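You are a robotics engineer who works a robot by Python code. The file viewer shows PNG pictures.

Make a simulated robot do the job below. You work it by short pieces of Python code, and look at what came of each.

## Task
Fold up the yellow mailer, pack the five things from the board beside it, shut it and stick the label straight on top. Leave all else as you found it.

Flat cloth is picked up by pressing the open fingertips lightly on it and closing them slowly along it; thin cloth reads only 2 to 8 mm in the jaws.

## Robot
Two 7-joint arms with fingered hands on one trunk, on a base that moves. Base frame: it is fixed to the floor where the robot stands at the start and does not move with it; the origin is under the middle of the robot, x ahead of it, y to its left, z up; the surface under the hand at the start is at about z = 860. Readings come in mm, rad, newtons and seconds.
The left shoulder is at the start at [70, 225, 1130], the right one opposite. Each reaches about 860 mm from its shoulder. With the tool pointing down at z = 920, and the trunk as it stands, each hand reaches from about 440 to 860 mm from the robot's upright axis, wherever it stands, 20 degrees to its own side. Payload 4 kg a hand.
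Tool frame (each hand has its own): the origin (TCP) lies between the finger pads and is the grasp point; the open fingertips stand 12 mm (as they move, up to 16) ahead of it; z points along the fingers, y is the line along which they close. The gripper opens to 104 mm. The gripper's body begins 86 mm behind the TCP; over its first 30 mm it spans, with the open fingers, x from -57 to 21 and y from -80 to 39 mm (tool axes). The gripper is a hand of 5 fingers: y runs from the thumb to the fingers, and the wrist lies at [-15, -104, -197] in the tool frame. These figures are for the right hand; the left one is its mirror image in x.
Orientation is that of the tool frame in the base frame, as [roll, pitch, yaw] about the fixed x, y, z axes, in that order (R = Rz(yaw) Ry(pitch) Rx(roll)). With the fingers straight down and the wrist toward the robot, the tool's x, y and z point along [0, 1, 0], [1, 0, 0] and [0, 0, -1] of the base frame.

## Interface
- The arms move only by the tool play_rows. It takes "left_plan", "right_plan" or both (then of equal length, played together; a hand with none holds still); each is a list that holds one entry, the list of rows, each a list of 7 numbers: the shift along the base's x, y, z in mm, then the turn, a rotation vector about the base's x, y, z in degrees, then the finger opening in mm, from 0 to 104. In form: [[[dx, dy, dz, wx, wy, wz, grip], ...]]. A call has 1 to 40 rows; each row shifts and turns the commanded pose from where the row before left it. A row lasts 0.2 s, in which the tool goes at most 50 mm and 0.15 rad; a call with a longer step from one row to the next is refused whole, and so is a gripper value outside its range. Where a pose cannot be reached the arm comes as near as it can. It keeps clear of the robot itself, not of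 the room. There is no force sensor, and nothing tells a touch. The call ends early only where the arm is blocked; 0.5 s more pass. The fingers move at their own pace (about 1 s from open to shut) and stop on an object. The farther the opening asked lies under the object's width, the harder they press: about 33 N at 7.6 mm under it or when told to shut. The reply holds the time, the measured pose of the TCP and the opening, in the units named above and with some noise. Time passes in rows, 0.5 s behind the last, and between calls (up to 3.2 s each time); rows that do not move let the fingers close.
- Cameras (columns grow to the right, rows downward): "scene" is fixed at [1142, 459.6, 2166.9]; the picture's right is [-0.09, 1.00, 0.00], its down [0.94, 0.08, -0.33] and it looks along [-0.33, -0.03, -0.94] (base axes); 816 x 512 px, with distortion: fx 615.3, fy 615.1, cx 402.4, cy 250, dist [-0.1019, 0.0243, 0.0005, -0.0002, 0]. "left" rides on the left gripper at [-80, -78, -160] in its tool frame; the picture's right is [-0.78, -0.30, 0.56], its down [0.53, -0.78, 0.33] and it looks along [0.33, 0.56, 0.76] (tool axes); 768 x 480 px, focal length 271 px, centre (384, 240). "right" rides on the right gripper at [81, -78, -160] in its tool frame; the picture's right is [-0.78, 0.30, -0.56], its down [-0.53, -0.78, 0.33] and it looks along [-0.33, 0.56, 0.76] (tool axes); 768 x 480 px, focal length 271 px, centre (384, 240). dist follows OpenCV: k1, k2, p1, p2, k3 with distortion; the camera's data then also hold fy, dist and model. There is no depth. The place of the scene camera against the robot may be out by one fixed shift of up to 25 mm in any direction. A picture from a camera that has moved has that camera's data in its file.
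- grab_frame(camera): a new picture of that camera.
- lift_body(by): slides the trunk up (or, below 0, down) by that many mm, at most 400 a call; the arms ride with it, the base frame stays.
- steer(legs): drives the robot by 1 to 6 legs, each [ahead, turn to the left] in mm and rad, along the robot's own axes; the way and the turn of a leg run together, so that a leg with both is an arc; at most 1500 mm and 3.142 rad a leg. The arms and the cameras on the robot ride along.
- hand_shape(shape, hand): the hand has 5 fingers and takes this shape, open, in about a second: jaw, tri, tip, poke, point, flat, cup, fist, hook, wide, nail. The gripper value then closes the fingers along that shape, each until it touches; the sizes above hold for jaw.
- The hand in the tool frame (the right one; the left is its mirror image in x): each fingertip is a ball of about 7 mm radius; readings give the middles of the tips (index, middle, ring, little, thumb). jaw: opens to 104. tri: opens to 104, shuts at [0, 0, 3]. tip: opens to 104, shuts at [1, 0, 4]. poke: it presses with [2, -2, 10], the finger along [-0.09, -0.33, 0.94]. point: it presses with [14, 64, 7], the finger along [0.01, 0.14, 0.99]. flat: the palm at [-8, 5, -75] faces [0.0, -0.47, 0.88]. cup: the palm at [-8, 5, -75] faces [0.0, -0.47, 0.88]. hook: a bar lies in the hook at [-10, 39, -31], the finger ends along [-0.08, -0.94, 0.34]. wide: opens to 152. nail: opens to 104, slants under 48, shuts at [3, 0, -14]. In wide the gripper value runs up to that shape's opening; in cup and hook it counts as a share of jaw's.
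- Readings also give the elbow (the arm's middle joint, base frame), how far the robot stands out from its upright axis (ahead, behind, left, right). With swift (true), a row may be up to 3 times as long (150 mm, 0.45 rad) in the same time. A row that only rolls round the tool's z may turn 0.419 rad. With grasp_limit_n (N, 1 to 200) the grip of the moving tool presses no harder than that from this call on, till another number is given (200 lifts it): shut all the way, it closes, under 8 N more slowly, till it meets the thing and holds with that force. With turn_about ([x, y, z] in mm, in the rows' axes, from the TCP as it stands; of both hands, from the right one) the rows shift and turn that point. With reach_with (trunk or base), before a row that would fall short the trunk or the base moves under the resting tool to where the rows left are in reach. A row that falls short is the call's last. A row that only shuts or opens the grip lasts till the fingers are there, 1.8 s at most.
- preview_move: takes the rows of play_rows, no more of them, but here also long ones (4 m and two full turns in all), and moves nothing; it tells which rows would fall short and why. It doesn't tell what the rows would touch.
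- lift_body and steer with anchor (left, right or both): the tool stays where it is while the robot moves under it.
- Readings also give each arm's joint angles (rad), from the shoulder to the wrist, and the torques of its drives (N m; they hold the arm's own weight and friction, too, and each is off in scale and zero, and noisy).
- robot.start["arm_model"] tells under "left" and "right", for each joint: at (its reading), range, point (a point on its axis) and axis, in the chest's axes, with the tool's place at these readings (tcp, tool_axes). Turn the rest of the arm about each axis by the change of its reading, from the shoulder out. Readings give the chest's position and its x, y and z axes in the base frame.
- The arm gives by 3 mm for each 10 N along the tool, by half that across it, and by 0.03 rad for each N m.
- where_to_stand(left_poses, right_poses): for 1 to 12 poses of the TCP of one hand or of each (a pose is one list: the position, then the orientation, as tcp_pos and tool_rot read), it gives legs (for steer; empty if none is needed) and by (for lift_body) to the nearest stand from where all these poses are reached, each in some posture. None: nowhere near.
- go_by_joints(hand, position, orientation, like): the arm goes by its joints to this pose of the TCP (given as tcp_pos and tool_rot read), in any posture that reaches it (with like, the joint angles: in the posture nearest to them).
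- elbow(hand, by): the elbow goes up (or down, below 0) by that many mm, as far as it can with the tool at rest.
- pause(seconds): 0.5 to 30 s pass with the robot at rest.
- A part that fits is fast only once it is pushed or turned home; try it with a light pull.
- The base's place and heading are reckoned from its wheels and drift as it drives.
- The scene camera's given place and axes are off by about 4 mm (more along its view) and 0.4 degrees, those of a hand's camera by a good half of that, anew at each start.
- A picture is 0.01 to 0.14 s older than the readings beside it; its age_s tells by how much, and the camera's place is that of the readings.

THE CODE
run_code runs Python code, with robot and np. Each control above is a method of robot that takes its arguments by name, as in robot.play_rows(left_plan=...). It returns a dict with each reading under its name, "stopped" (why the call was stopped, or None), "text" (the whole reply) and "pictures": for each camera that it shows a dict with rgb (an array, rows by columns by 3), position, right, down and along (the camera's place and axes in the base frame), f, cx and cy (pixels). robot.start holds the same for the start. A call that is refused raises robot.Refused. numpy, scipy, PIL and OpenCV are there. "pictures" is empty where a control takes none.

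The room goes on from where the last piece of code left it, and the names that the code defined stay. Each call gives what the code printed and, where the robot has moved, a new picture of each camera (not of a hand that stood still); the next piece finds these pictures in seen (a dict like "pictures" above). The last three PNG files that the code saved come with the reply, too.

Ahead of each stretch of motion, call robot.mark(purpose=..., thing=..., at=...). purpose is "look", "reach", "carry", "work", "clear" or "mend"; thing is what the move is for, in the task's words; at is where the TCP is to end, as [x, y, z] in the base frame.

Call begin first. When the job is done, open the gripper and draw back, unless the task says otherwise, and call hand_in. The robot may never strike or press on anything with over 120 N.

Request:
begin()

```text
The code runs in /workdir/runs/start0.
t: 0.0
left_tcp_pos: [310.7, 403.5, 1062.1]
left_tool_rot: [3.141, 0.001, 1.57]
left_grip_width: 103.5
left_shape: jaw
left_fingertips: [[-6.5, 58.3, 3.2], [11.4, 58.9, 4.4], [27.7, 60.1, 0.6], [42.8, 56.9, -19.0], [-0.2, -58.9, 1.4]]
left_joint angles: [-0.168, 1.154, 1.094, 2.4, 1.546, -1.936, 0.478]
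left_joint torques: [4.73, 12.14, 4.94, 0.1, -0.34, 0.86, 0.13]
left_elbow: [58.8, 534.3, 1008.9]
right_tcp_pos: [507.0, 49.6, 1081.9]
right_tool_rot: [-3.141, 0.0, 1.572]
right_grip_width: 103.7
right_shape: jaw
right_fingertips: [[6.5, 58.2, 2.7], [-10.3, 59.5, 4.0], [-28.2, 59.5, 0.7], [-43.8, 56.9, -18.6], [0.0, -59.5, 1.8]]
right_joint angles: [1.84, 0.199, -1.4, 1.726, -1.925, 1.712, -1.672]
right_joint torques: [15.67, 0.73, 9.5, -2.85, -0.95, 0.14, -0.03]
right_elbow: [386.3, -271.5, 1219.9]
trunk travel left (down, up): [-625.0, 315.0]
robot x, y, heading: [-1.5, 1.9, 0.001]
stands out: [583.0, 270.0, 605.0, 328.0]
chest position: [0.7, 0.1, 1130.0]
chest axes: [[1.0, 0.0, -0.0001], [0.0, 1.0, -0.0002], [0.0001, 0.0002, 1.0]]
at 0 s; pictures: scene, right, left
```

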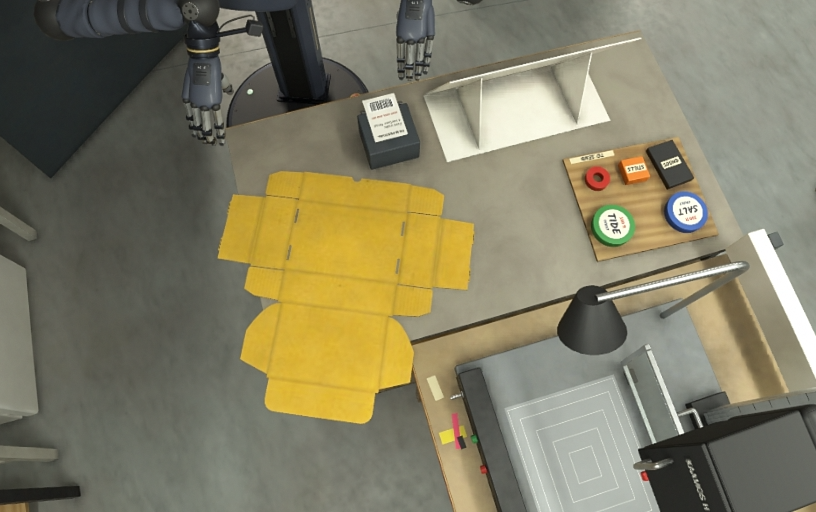

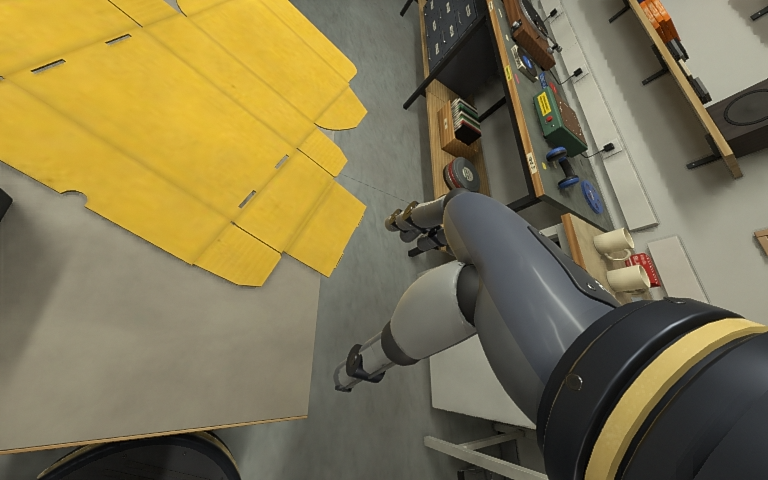

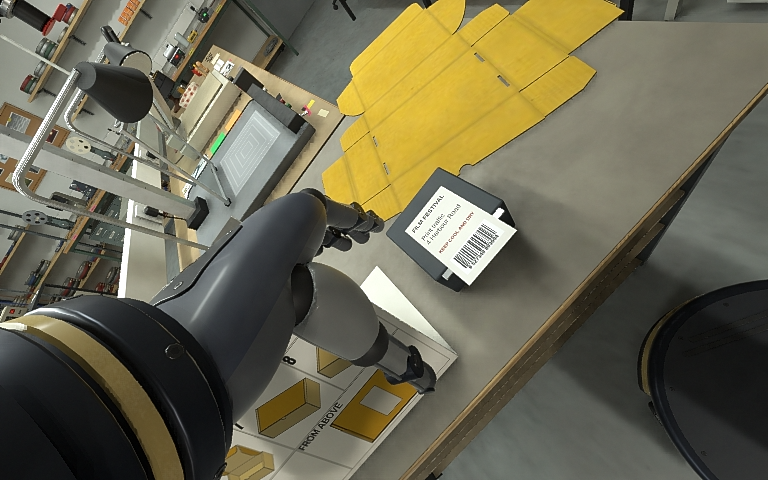

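```python
import numpy as np, cv2, json
from PIL import Image
S=robot.start
print(S.keys())
for k,v in S['pictures'].items():
    print(k,{a:(b if a!='rgb' else b.shape) for a,b in v.items()})
print(json.dumps(S['arm_model'],default=lambda o:np.array(o).tolist()))
def save(img,name,box=None,s=2):
    if box: img=img[box[1]:box[3],box[0]:box[2]]
    Image.fromarray(cv2.resize(img,None,fx=s,fy=s,interpolation=cv2.INTER_CUBIC)).save(name)
P=S['pictures']
save(P['scene']['rgb'],'a.png',(200,80,500,440),4)
save(P['scene']['rgb'],'b.png',(410,20,750,280),4)
save(P['left']['rgb'],'c.png',(200,150,540,480),4)
```

```text
dict_keys(['stopped', 'text', 't', 'left_tcp_pos', 'left_tool_rot', 'left_grip_width', 'left_shape', 'left_fingertips', 'left_joint angles', 'left_joint torques', 'left_elbow', 'right_tcp_pos', 'right_tool_rot', 'right_grip_width', 'right_shape', 'right_fingertips', 'right_joint angles', 'right_joint torques', 'right_elbow', 'trunk travel left (down, up)', 'robot x, y, heading', 'stands out', 'chest position', 'chest axes', 'pictures', 'arm_model'])
scene {'position': array([1142. ,  459.6, 2166.9]), 'right': array([-0.0878,  0.9961,  0.    ]), 'down': array([ 0.9391,  0.0827, -0.3337]), 'along': array([-0.3324, -0.0293, -0.9427]), 'f': 615.3, 'cx': 402.4, 'cy': 250.0, 'fy': 615.1, 'dist': array([-0.1019,  0.0243,  0.0005, -0.0002,  0.    ]), 'model': 'radial', 'age_s': 0.08, 'rgb': (512, 816, 3)}
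right {'position': array([ 429.7,  128.7, 1242.4]), 'right': array([ 0.2969, -0.7755,  0.5572]), 'down': array([-0.777 , -0.5355, -0.3312]), 'along': array([ 0.5551, -0.3345, -0.7615]), 'f': 270.6, 'cx': 384.0, 'cy': 240.0, 'age_s': 0.02, 'rgb': (480, 768, 3)}
left {'position': array([ 233. ,  323.2, 1223. ]), 'right': array([-0.2948, -0.7771, -0.5561]), 'down': array([-0.7772,  0.5335, -0.3336]), 'along': array([ 0.556 ,  0.3337, -0.7613]), 'f': 270.6, 'cx': 384.0, 'cy': 240.0, 'age_s': 0.049, 'rgb': (480, 768, 3)}
{"left": {"at": [-0.16703, 1.15296, 1.0938, 2.3993, 1.54619, -1.93627, 0.47805], "range": [[-1.15192, 2.96706], [-0.40143, 2.56563], [-2.56563, 2.56563], [0.03491, 2.51327], [-2.86234, 2.86234], [-2.00713, 2.00713], [-3.00197, 3.00197]], "point": [[69.8, 154.8, 0.1], [69.8, 224.8, 0.1], [63.2, 315.3, -39.5], [59.3, 533.6, -117.4], [111.4, 508.6, -34.3], [205.7, 418.0, 131.0], [238.8, 418.0, 87.1]], "axis": [[0.0, -1.0, -0.0002], [0.9861, 0.0, -0.1662], [0.0674, -0.914, 0.4], [0.8063, -0.1862, -0.5615], [-0.447, 0.4299, -0.7845], [-0.3675, -0.8878, -0.2771], [-0.602, 0.0, 0.7985]], "slides": [false, false, false, false, false, false, false], "tcp": [310.1, 403.0, -66.2], "tool_axes": [[0.0001, 1.0, 0.0001], [1.0, -0.0001, 0.0002], [0.0002, 0.0001, -1.0]]}, "right": {"at": [1.83993, 0.19862, -1.39975, 1.72596, -1.92423, 1.71287, -1.67133], "range": [[-1.15192, 2.96706], [-0.40143, 2.56563], [-2.56563, 2.56563], [0.03491, 2.51327], [-2.86234, 2.86234], [-2.00713, 2.00713], [-3.00197, 3.00197]], "point": [[69.8, -155.2, 0.0], [69.8, -225.2, 0.0], [163.4, -244.8, 25.8], [384.5, -271.0, 90.4], [403.1, -174.2, 113.4], [401.9, 33.4, 149.9], [435.0, 33.4, 105.9]], "axis": [[0.0, -1.0, -0.0002], [0.266, 0.0002, -0.964], [0.945, -0.1973, 0.2607], [-0.2945, -0.167, 0.9409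], [-0.0057, 0.9849, 0.173], [-0.7946, 0.1006, -0.5987], [0.6018, 0.0, -0.7987]], "slides": [false, false, false, false, false, false, false], "tcp": [506.3, 48.4, -47.4], "tool_axes": [[0.0003, 1.0, 0.0001], [1.0, -0.0003, 0.0], [0.0, 0.0001, -1.0]]}}
at 0 s; pictures: a.png, b.png, c.png
```

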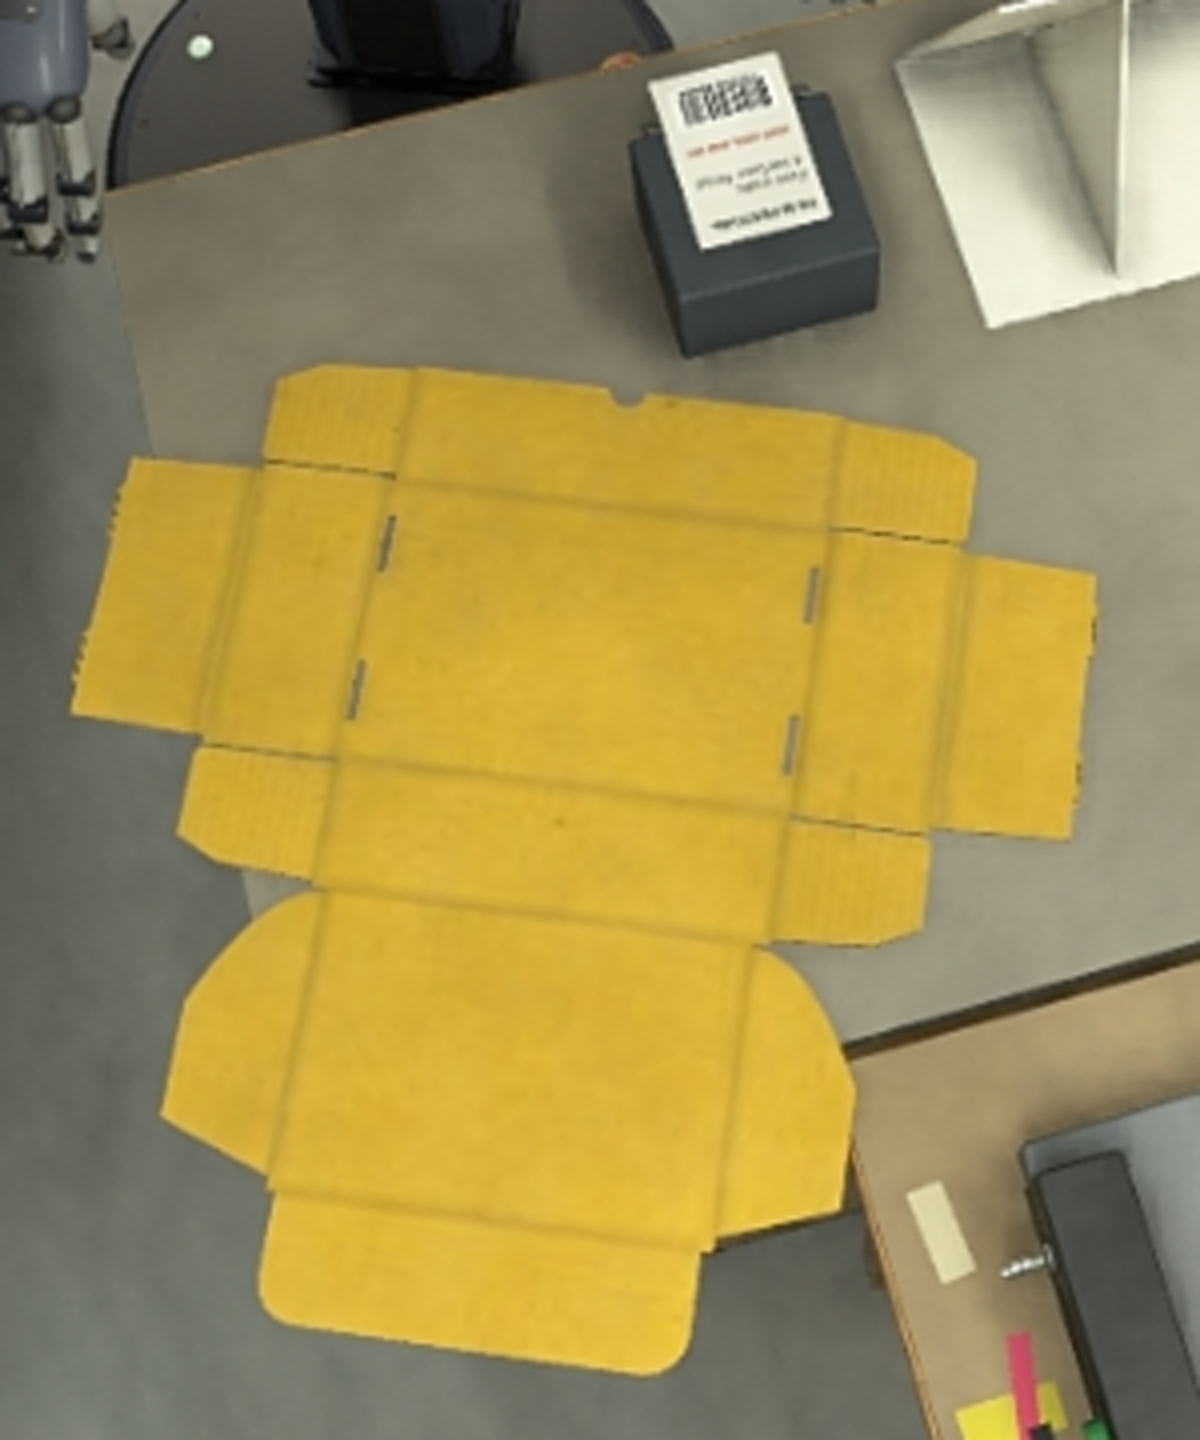

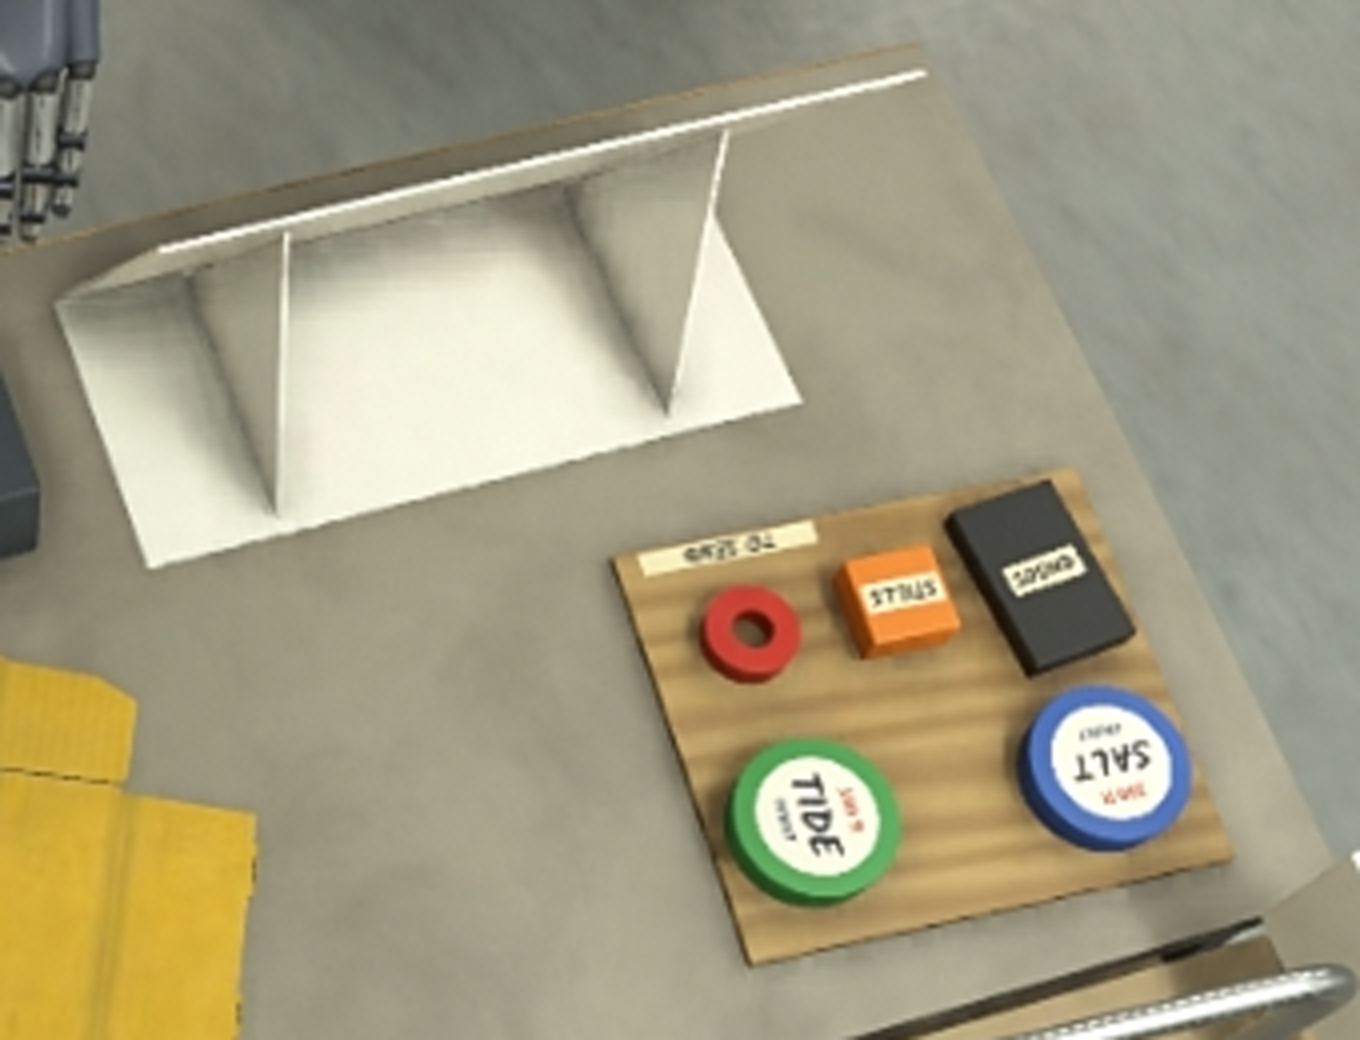

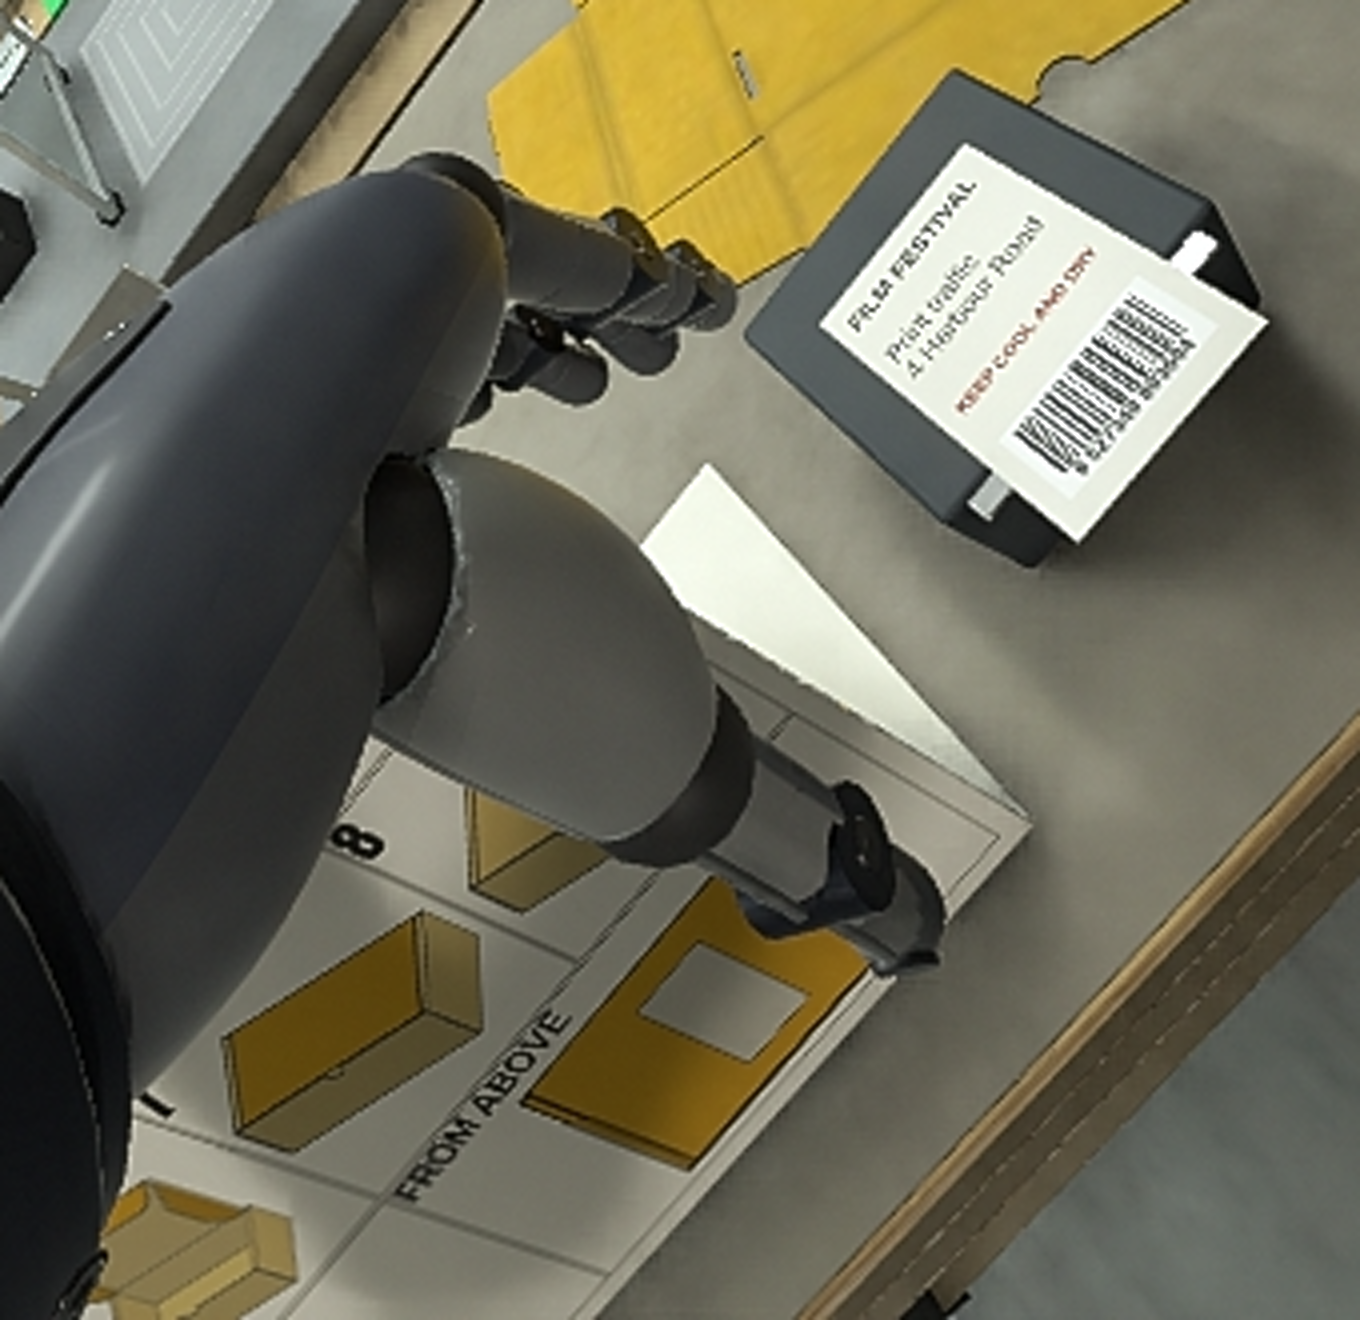

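```python
from scipy.spatial.transform import Rotation as Rot
from scipy.optimize import least_squares
def cam_R(c): 
    R=np.array([c['right'],c['down'],c['along']],float)
    u,_,vt=np.linalg.svd(R); return u@vt
def proj(c,X):
    X=np.asarray(X,float); sh=X.shape[:-1]
    q=(X.reshape(-1,3)-c['position'])@cam_R(c).T
    z=np.where(q[:,2]>1,q[:,2],np.nan)
    x=q[:,0]/z; y=q[:,1]/z
    if 'dist' in c and c['dist'] is not None:
        k1,k2,p1,p2,k3=c['dist']; r2=x*x+y*y
        d=1+k1*r2+k2*r2*r2+k3*r2**3
        x,y=x*d+2*p1*x*y+p2*(r2+2*x*x), y*d+p1*(r2+2*y*y)+2*p2*x*y
    return np.stack([c['f']*x+c['cx'],c.get('fy',c['f'])*y+c['cy']],-1).reshape(sh+(2,))
def ray(c,uv):
    uv=np.array(uv,float).reshape(1,1,2)
    K=np.array([[c['f'],0,c['cx']],[0,c.get('fy',c['f']),c['cy']],[0,0,1]])
    n=cv2.undistortPoints(uv,K,np.array(c.get('dist',np.zeros(5)),float)).ravel()
    d=cam_R(c).T@np.array([n[0],n[1],1]); return d/np.linalg.norm(d)
def onz(c,uv,z):
    d=ray(c,uv); p=np.array(c['position'],float); return p+d*(z-p[2])/d[2]
def tri(obs):
    A=np.zeros((3,3));b=np.zeros(3)
    for c,uv in obs:
        d=ray(c,uv);M=np.eye(3)-np.outer(d,d);A+=M;b+=M@c['position']
    X=np.linalg.solve(A,b)
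    return X,[np.round(proj(c,X)-uv,1) for c,uv in obs]
def ortho(c,z,xr,yr,s=1.5,grid=50):
    # picture up = +x, right = -y
    xs=np.arange(xr[1],xr[0],-1/s); ys=np.arange(yr[1],yr[0],-1/s)
    Y,X=np.meshgrid(ys,xs)
    uv=proj(c,np.stack([X,Y,np.full_like(X,z)],-1)).astype(np.float32)
    uv=np.nan_to_num(uv,nan=-10)
    im=cv2.remap(c['rgb'],uv[...,0],uv[...,1],cv2.INTER_CUBIC).copy()
    if grid:
        for x in range(int(np.ceil(xr[0]/grid)*grid),xr[1],grid):
            r=int((xr[1]-x)*s); cv2.line(im,(0,r),(14,r),(255,0,0),1); cv2.putText(im,str(x),(16,r+4),0,0.4,(255,0,0),1)
            for y in range(int(np.ceil(yr[0]/grid)*grid),yr[1],grid):
                cv2.circle(im,(int((yr[1]-y)*s),r),1,(255,0,0),-1)
        for y in range(int(np.ceil(yr[0]/grid)*grid),yr[1],grid):
            q=int((yr[1]-y)*s); cv2.line(im,(q,0),(q,14),(255,0,0),1); cv2.putText(im,str(y),(q-12,26),0,0.4,(255,0,0),1)
    return im
Image.fromarray(ortho(P['scene'],860,(200,1250),(-150,1300),1.0)).save('a.png')
Image.fromarray(ortho(P['right'],860,(300,1150),(-100,700),1.5)).save('b.png')
Image.fromarray(ortho(P['left'],860,(300,1150),(-100,700),1.5)).save('c.png')
```

```text
at 0 s; pictures: a.png, b.png, c.png
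```

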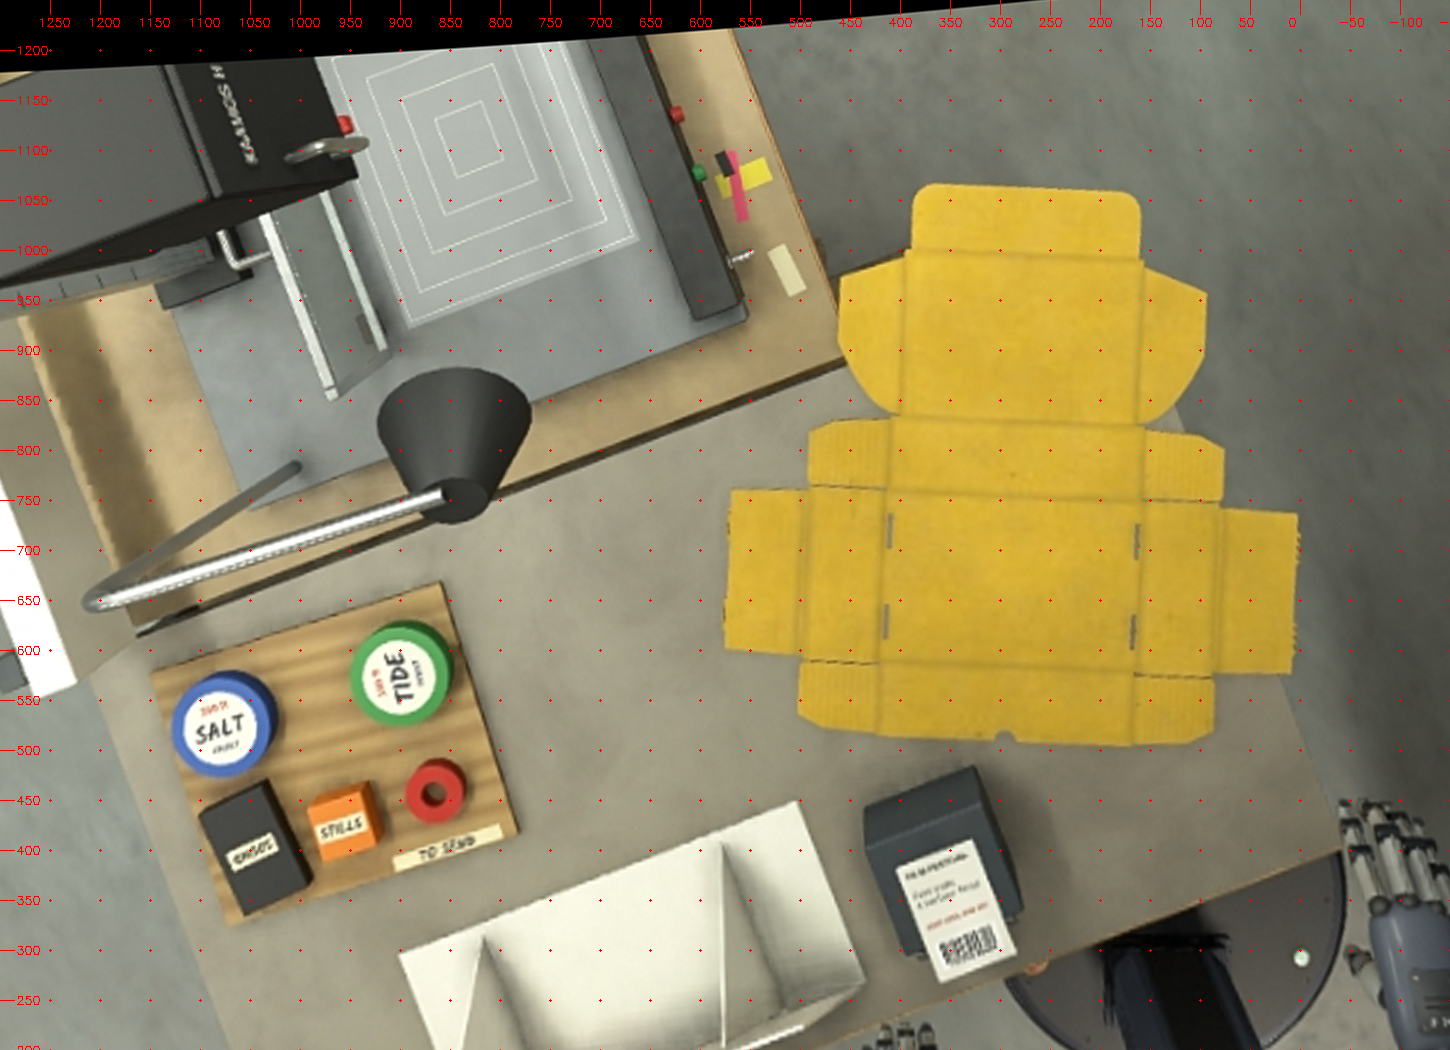

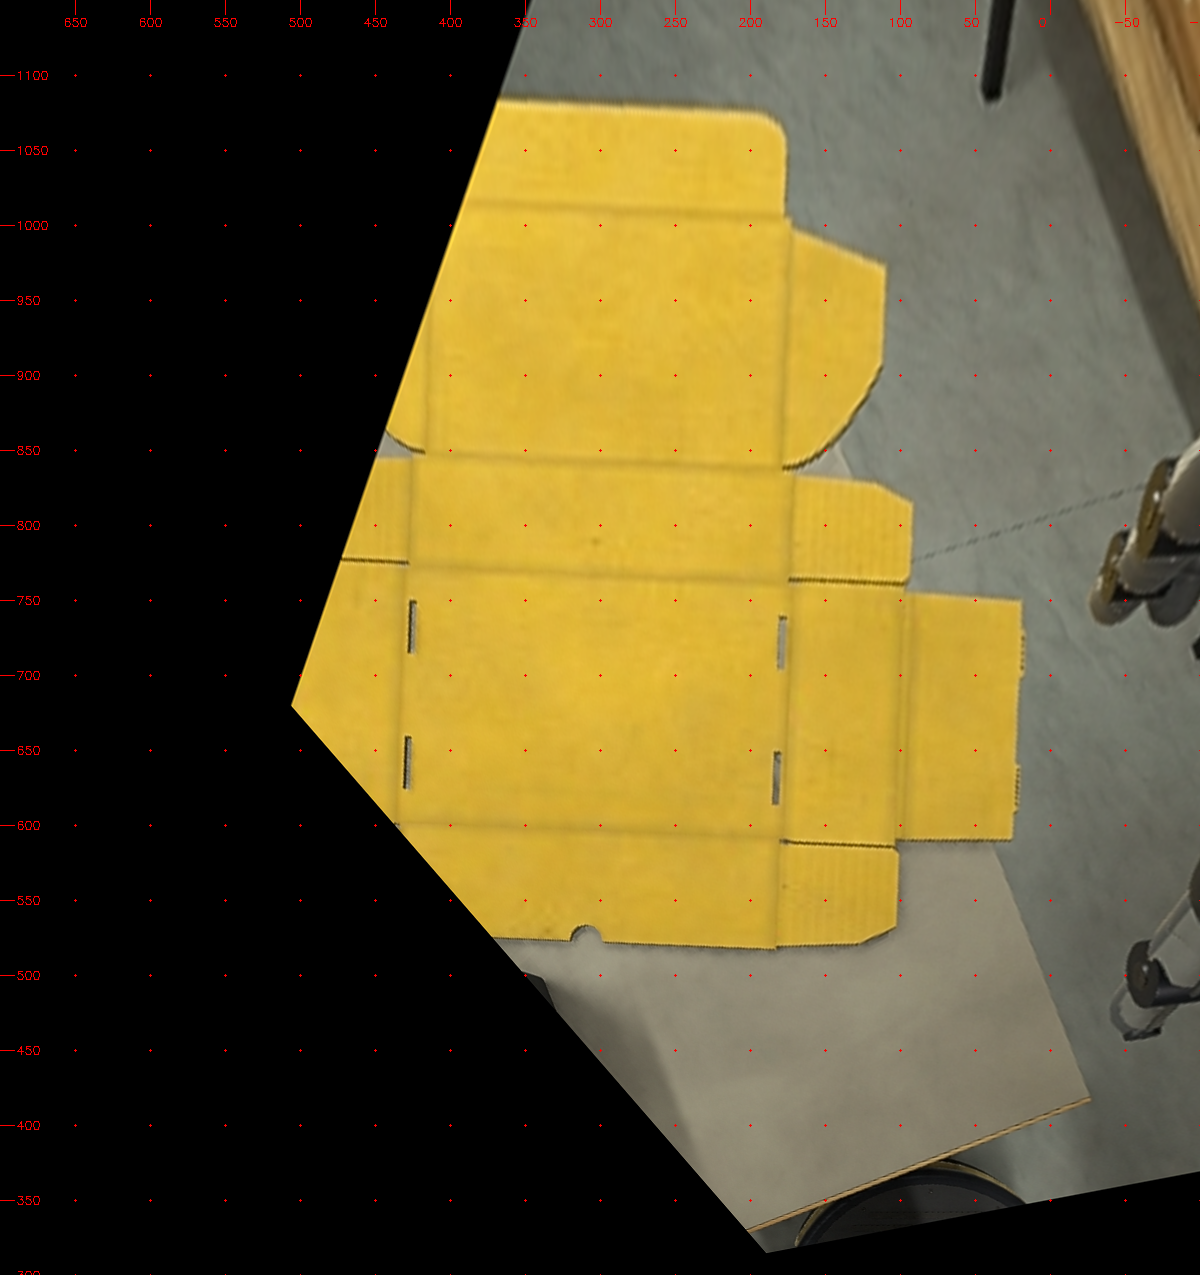

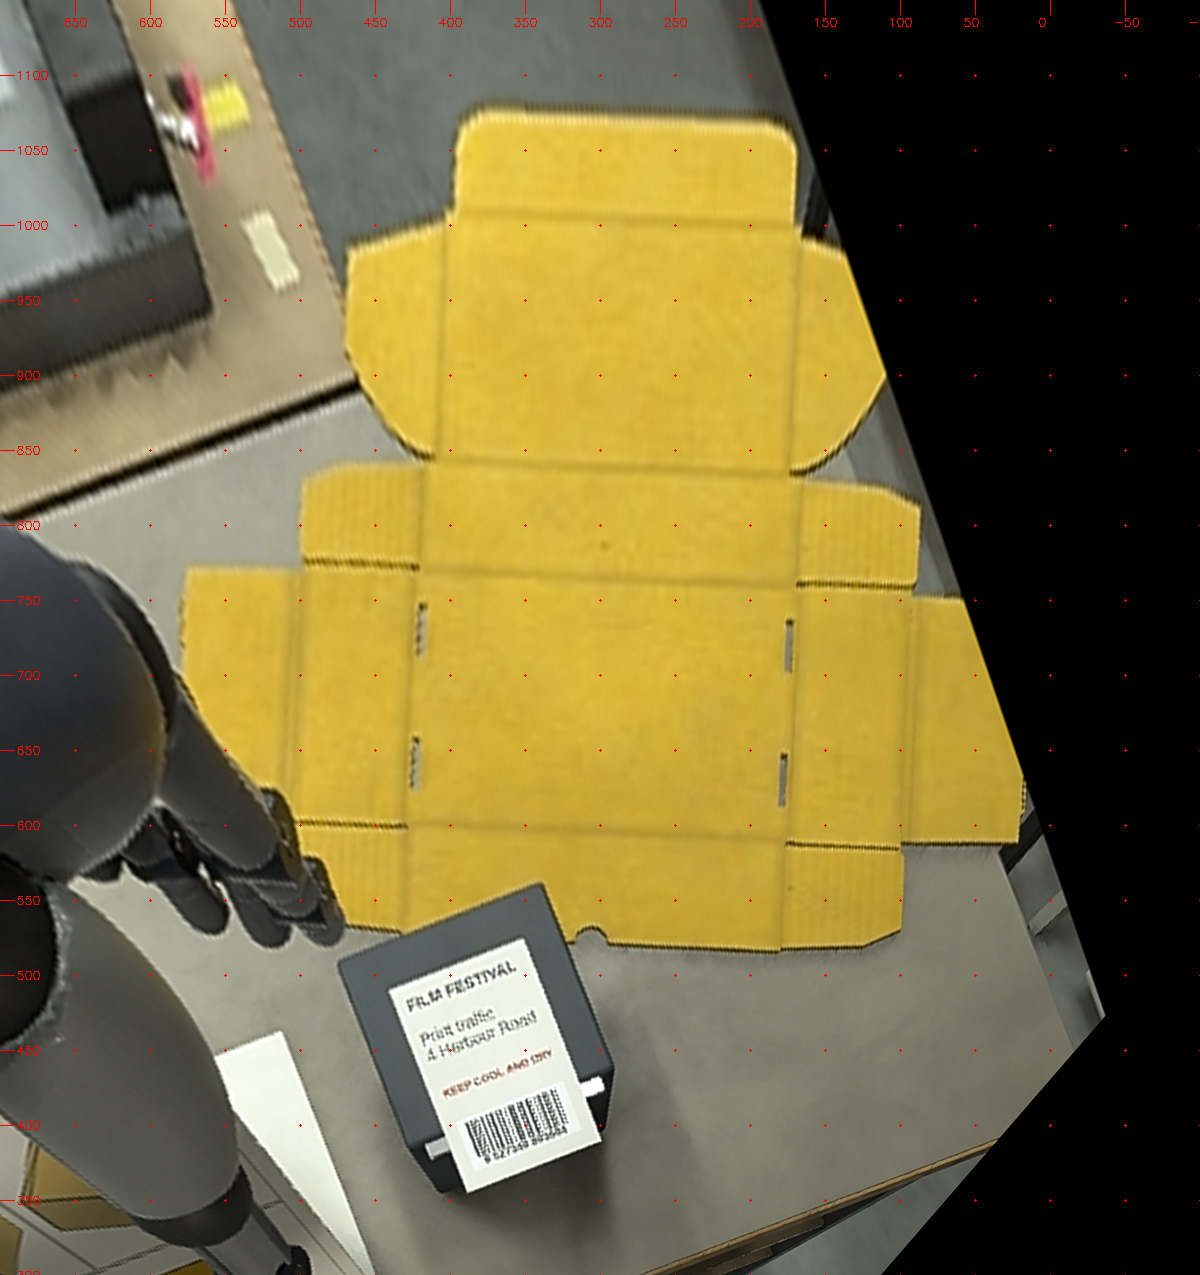

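```python
fr={k:[robot.grab_frame(camera=k) for i in range(6)] for k in ['scene','left','right']}
print(fr['scene'][0].keys(), fr['scene'][0]['text'][:600])
def avg(k):
    c=dict(fr[k][0]['pictures'][k])
    c['rgb']=np.mean([f['pictures'][k]['rgb'] for f in fr[k]],0).round().astype(np.uint8)
    for a in ['position','right','down','along']:
        c[a]=np.mean([f['pictures'][k][a] for f in fr[k]],0)
    return c
P0={k:avg(k) for k in fr}
for k in P0: print(k,P0[k]['position'],P0[k]['along'], [f['pictures'][k]['position'] for f in fr[k]][:3])
save(P0['right']['rgb'],'a.png',(320,180,480,400),6)
save(P0['left']['rgb'],'b.png',(300,170,540,410),5)
save(P0['scene']['rgb'],'c.png',(150,0,480,180),4)
```

```text
dict_keys(['stopped', 'text', 'taken', 'pictures']) taken
scene [1142.   459.6 2166.9] [-0.3324 -0.0293 -0.9427] [array([1142. ,  459.6, 2166.9]), array([1142. ,  459.6, 2166.9]), array([1142. ,  459.6, 2166.9])]
left [ 233.   323.2 1223. ] [ 0.556   0.3337 -0.7613] [array([ 233. ,  323.2, 1223. ]), array([ 233. ,  323.2, 1223. ]), array([ 233. ,  323.2, 1223. ])]
right [ 429.7  128.7 1242.4] [ 0.5551 -0.3345 -0.7615] [array([ 429.7,  128.7, 1242.4]), array([ 429.7,  128.7, 1242.4]), array([ 429.7,  128.7, 1242.4])]
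at 0 s; pictures: a.png, b.png, c.png
```

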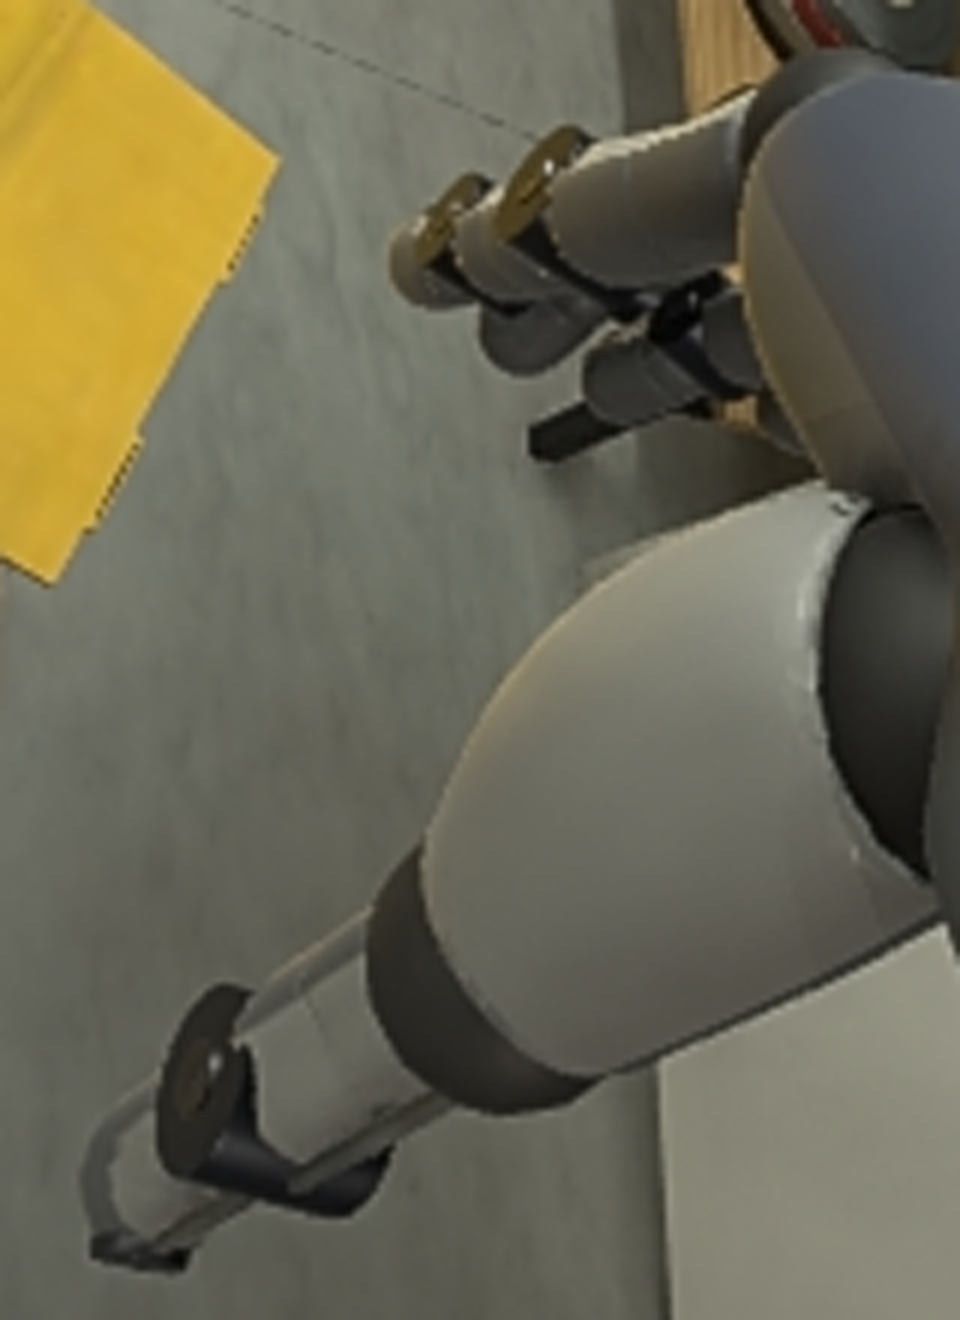

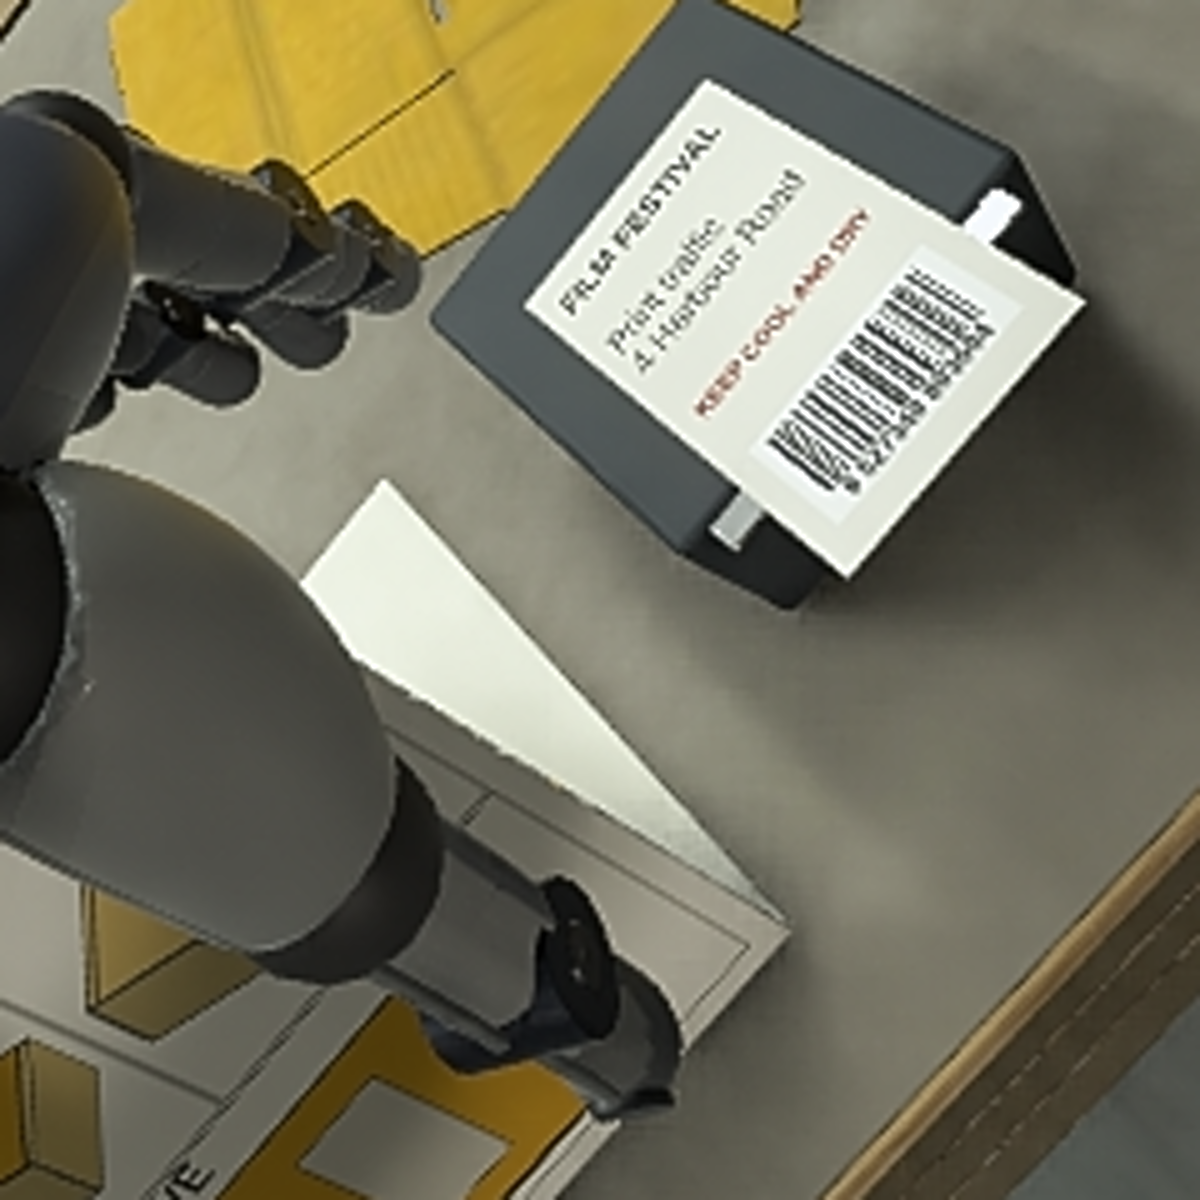

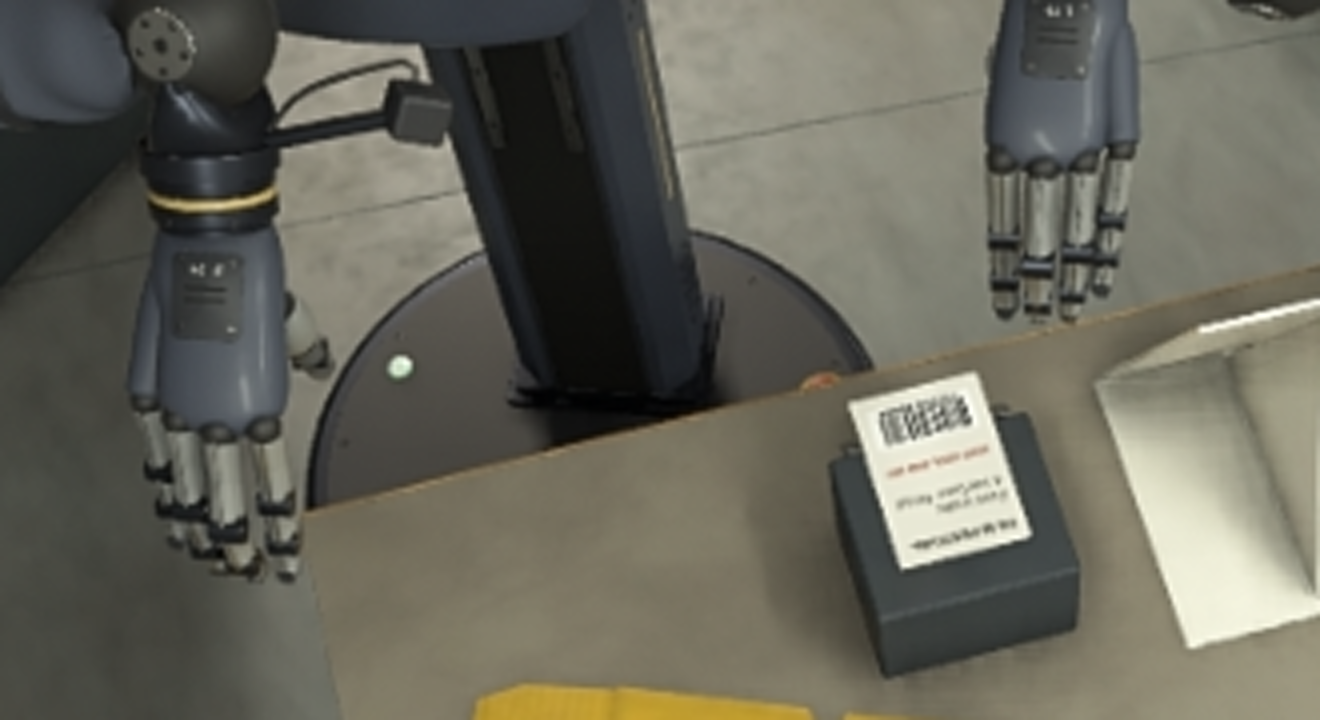

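```python
def patch(c,X,half=22,s=3):
    return ortho(c,X[2],(X[0]-half,X[0]+half),(X[1]-half,X[1]+half),s,0)
def yel(im):
    im=im.astype(np.float32); return (im[...,0]-im[...,2])/(im.sum(-1)+30)
def match(c1,X1,c2,X2,half=16,srch=12,s=3,bl=(1.5,1.5)):
    a=cv2.GaussianBlur(yel(patch(c1,X1,half,s)),(0,0),bl[0]*s); b=cv2.GaussianBlur(yel(patch(c2,X2,half+srch,s)),(0,0),bl[1]*s)
    r=cv2.matchTemplate(b,a,cv2.TM_CCOEFF_NORMED); _,m,_,l=cv2.minMaxLoc(r)
    return np.array([X2[0]+srch-l[1]/s,X2[1]+srch-l[0]/s,X2[2]]),m
feat={'sLF':(642,423),'sLB':(731,419),'sRF':(631,179),'sRB':(720,173),'eRF':(527,110),'iRF':(588,21),'cRF':(587,100),'cRB':(755,90),'eRB':(818,95),'tR':(1065,175),'tL':(1072,392),'dL':(983,468),'eLB':(833,492),'iLB':(771,576),'notch':(528,305),'dRb':(835,165),'dLb':(845,420),'tcR':(998,168),'tcL':(1005,402)}
obs=[]
for n,(x,y) in feat.items():
    X=np.array([x,y,860.]); o={'left':proj(P0['left'],X)}
    Xs,ms=match(P0['left'],X,P0['scene'],X+[-12,-9,0],bl=(1.5,0.6)); 
    Xr,mr=match(P0['left'],X,P0['right'],X+[2,4,0],bl=(1,1))
    if ms>0.9:o['scene']=proj(P0['scene'],Xs)
    if mr>0.9:o['right']=proj(P0['right'],Xr)
    print(n,np.round(Xs-X,1)[:2],round(ms,2),np.round(Xr-X,1)[:2],round(mr,2))
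    obs.append((n,X,o))
```

```text
sLF [-8.  -8.7] 0.98 [2.3 5. ] 0.91
sLB [-6.3 -8.3] 0.97 [3.7 6. ] 0.91
sRF [-10. -11.] 0.94 [3.  3.7] 0.99
sRB [ -9. -11.] 0.96 [3.7 4.3] 0.99
eRF [-11. -12.] 0.99 [2.  3.7] 1.0
iRF [ -9. -12.] 0.98 [4. 5.] 0.98
cRF [-10.7 -11.3] 0.98 [2.3 3.7] 0.99
cRB [ -9.7 -11.3] 0.97 [2.3 5.3] 0.99
eRB [-11.   -9.7] 0.98 [2.  6.7] 0.98
tR [-17.3  -8.3] 0.97 [-1.3  8.7] 0.96
tL [-13.3  -8. ] 0.98 [-10.  -8.] 0.75
dL [-10.7  -9. ] 0.9 [14. 16.] 0.0
eLB [-10.   -7.3] 0.99 [14. 16.] 0.0
iLB [-10.3  -7.3] 0.99 [14. 16.] 0.0
notch [-11.  -10.3] 0.99 [2.3 2.7] 0.99
dRb [-8.3 -4. ] 0.86 [4.  6.3] 0.94
dLb [ -8.3 -12. ] 0.89 [4.3 4.7] 0.92
tcR [-20.3 -12.7] 0.95 [-6.3  4.3] 0.93
tcL [-8.  -8.3] 0.97 [-9.  -4.3] 0.79
at 0 s; pictures: none, as the robot has not moved
```

```python
def adj(c,p):
    # p: shift in camera axes (mm), turn in camera axes (deg)
    R=cam_R(c); d=dict(c); d['position']=np.array(c['position'])+R.T@p[:3]
    R2=Rot.from_rotvec(np.radians(p[3:6])).as_matrix().T@R
    d['right'],d['down'],d['along']=R2; return d
good=[o for o in obs if o[0] not in('tR','tL','dL','dRb','dLb','tcR','tcL')]
ks=['scene','left','right']
def res(v):
    cs={k:adj(P0[k],v[6*i:6*i+6]) for i,k in enumerate(ks)}
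    z=v[18]; r=[]
    for j,(n,X,o) in enumerate(good):
        Xj=np.array([v[19+2*j],v[20+2*j],z])
        for k in o: r+=list((proj(cs[k],Xj)-o[k])/0.35)
    r+=list(v[0:3]/13)+list(v[3:6]/0.3)
    for i in (1,2): r+=list(v[6*i:6*i+3]/1.8)+list(v[6*i+3:6*i+6]/0.25)
    r.append((z-863)/6)
    return np.array(r)
v0=np.r_[np.zeros(18),860,np.ravel([X[:2] for n,X,o in good])]
sol=least_squares(res,v0); v=sol.x
cov=np.linalg.inv(sol.jac.T@sol.jac)
print(v[:18].reshape(3,6).round(2),v[18],np.sqrt(np.diag(cov))[18:21],np.sqrt(np.mean(sol.fun**2)))
CAL={k:v[6*i:6*i+6].copy() for i,k in enumerate(ks)}
for j,(n,X,o) in enumerate(good): print(n,v[19+2*j:21+2*j].round(1))
C0={k:adj(P0[k],CAL[k]) for k in ks}
def ortho2(c,z,org,yaw,ur,vr,s=1.5,grid=50):
    us=np.arange(ur[1],ur[0],-1/s); vs=np.arange(vr[1],vr[0],-1/s)
    V,U=np.meshgrid(vs,us); ca,sa=np.cos(np.radians(yaw)),np.sin(np.radians(yaw))
    uv=proj(c,np.stack([org[0]+ca*U-sa*V,org[1]+sa*U+ca*V,np.full_like(U,z)],-1)).astype(np.float32)
    uv=np.nan_to_num(uv,nan=-10)
    im=cv2.remap(c['rgb'],uv[...,0],uv[...,1],cv2.INTER_CUBIC).copy()
    if grid:
        for x in range(int(np.ceil(ur[0]/grid)*grid),int(ur[1]),grid):
            r=int(round((ur[1]-x)*s)); cv2.putText(im,str(x),(2,r+4),0,0.4,(255,0,0),1)
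            for y in range(int(np.ceil(vr[0]/grid)*grid),int(vr[1]),grid):
                cv2.circle(im,(int(round((vr[1]-y)*s)),r),1,(255,0,0),-1)
        for y in range(int(np.ceil(vr[0]/grid)*grid),int(vr[1]),grid):
            q=int(round((vr[1]-y)*s)); cv2.putText(im,str(y),(q-12,12),0,0.4,(255,0,0),1)
    return im
Image.fromarray(ortho2(C0['scene'],v[18]-3,(0,0),20.5,(300,1250),(-300,1150),1.0)).save('a.png')
```

```text
[[ 7.    8.92  5.4  -0.07  0.17 -0.06]
 [-0.16 -0.53  0.14 -0.26 -0.17 -0.04]
 [ 0.03  0.4  -0.63 -0.36  0.01  0.03]] 858.9065238737641 [2.87011906 2.7170419  2.20806135] 0.5441733442641188
sLF [643.2 426.4]
sLB [733.2 422.8]
sRF [631.8 181.4]
sRB [721.1 175.7]
eRF [527.2 112.5]
iRF [589.3  23.9]
cRF [587.4 102.6]
cRB [755.1  93.3]
eRB [816.9  99.2]
eLB [832.3 496. ]
iLB [770.3 579.7]
notch [528.7 307. ]
at 0 s; pictures: a.png
```

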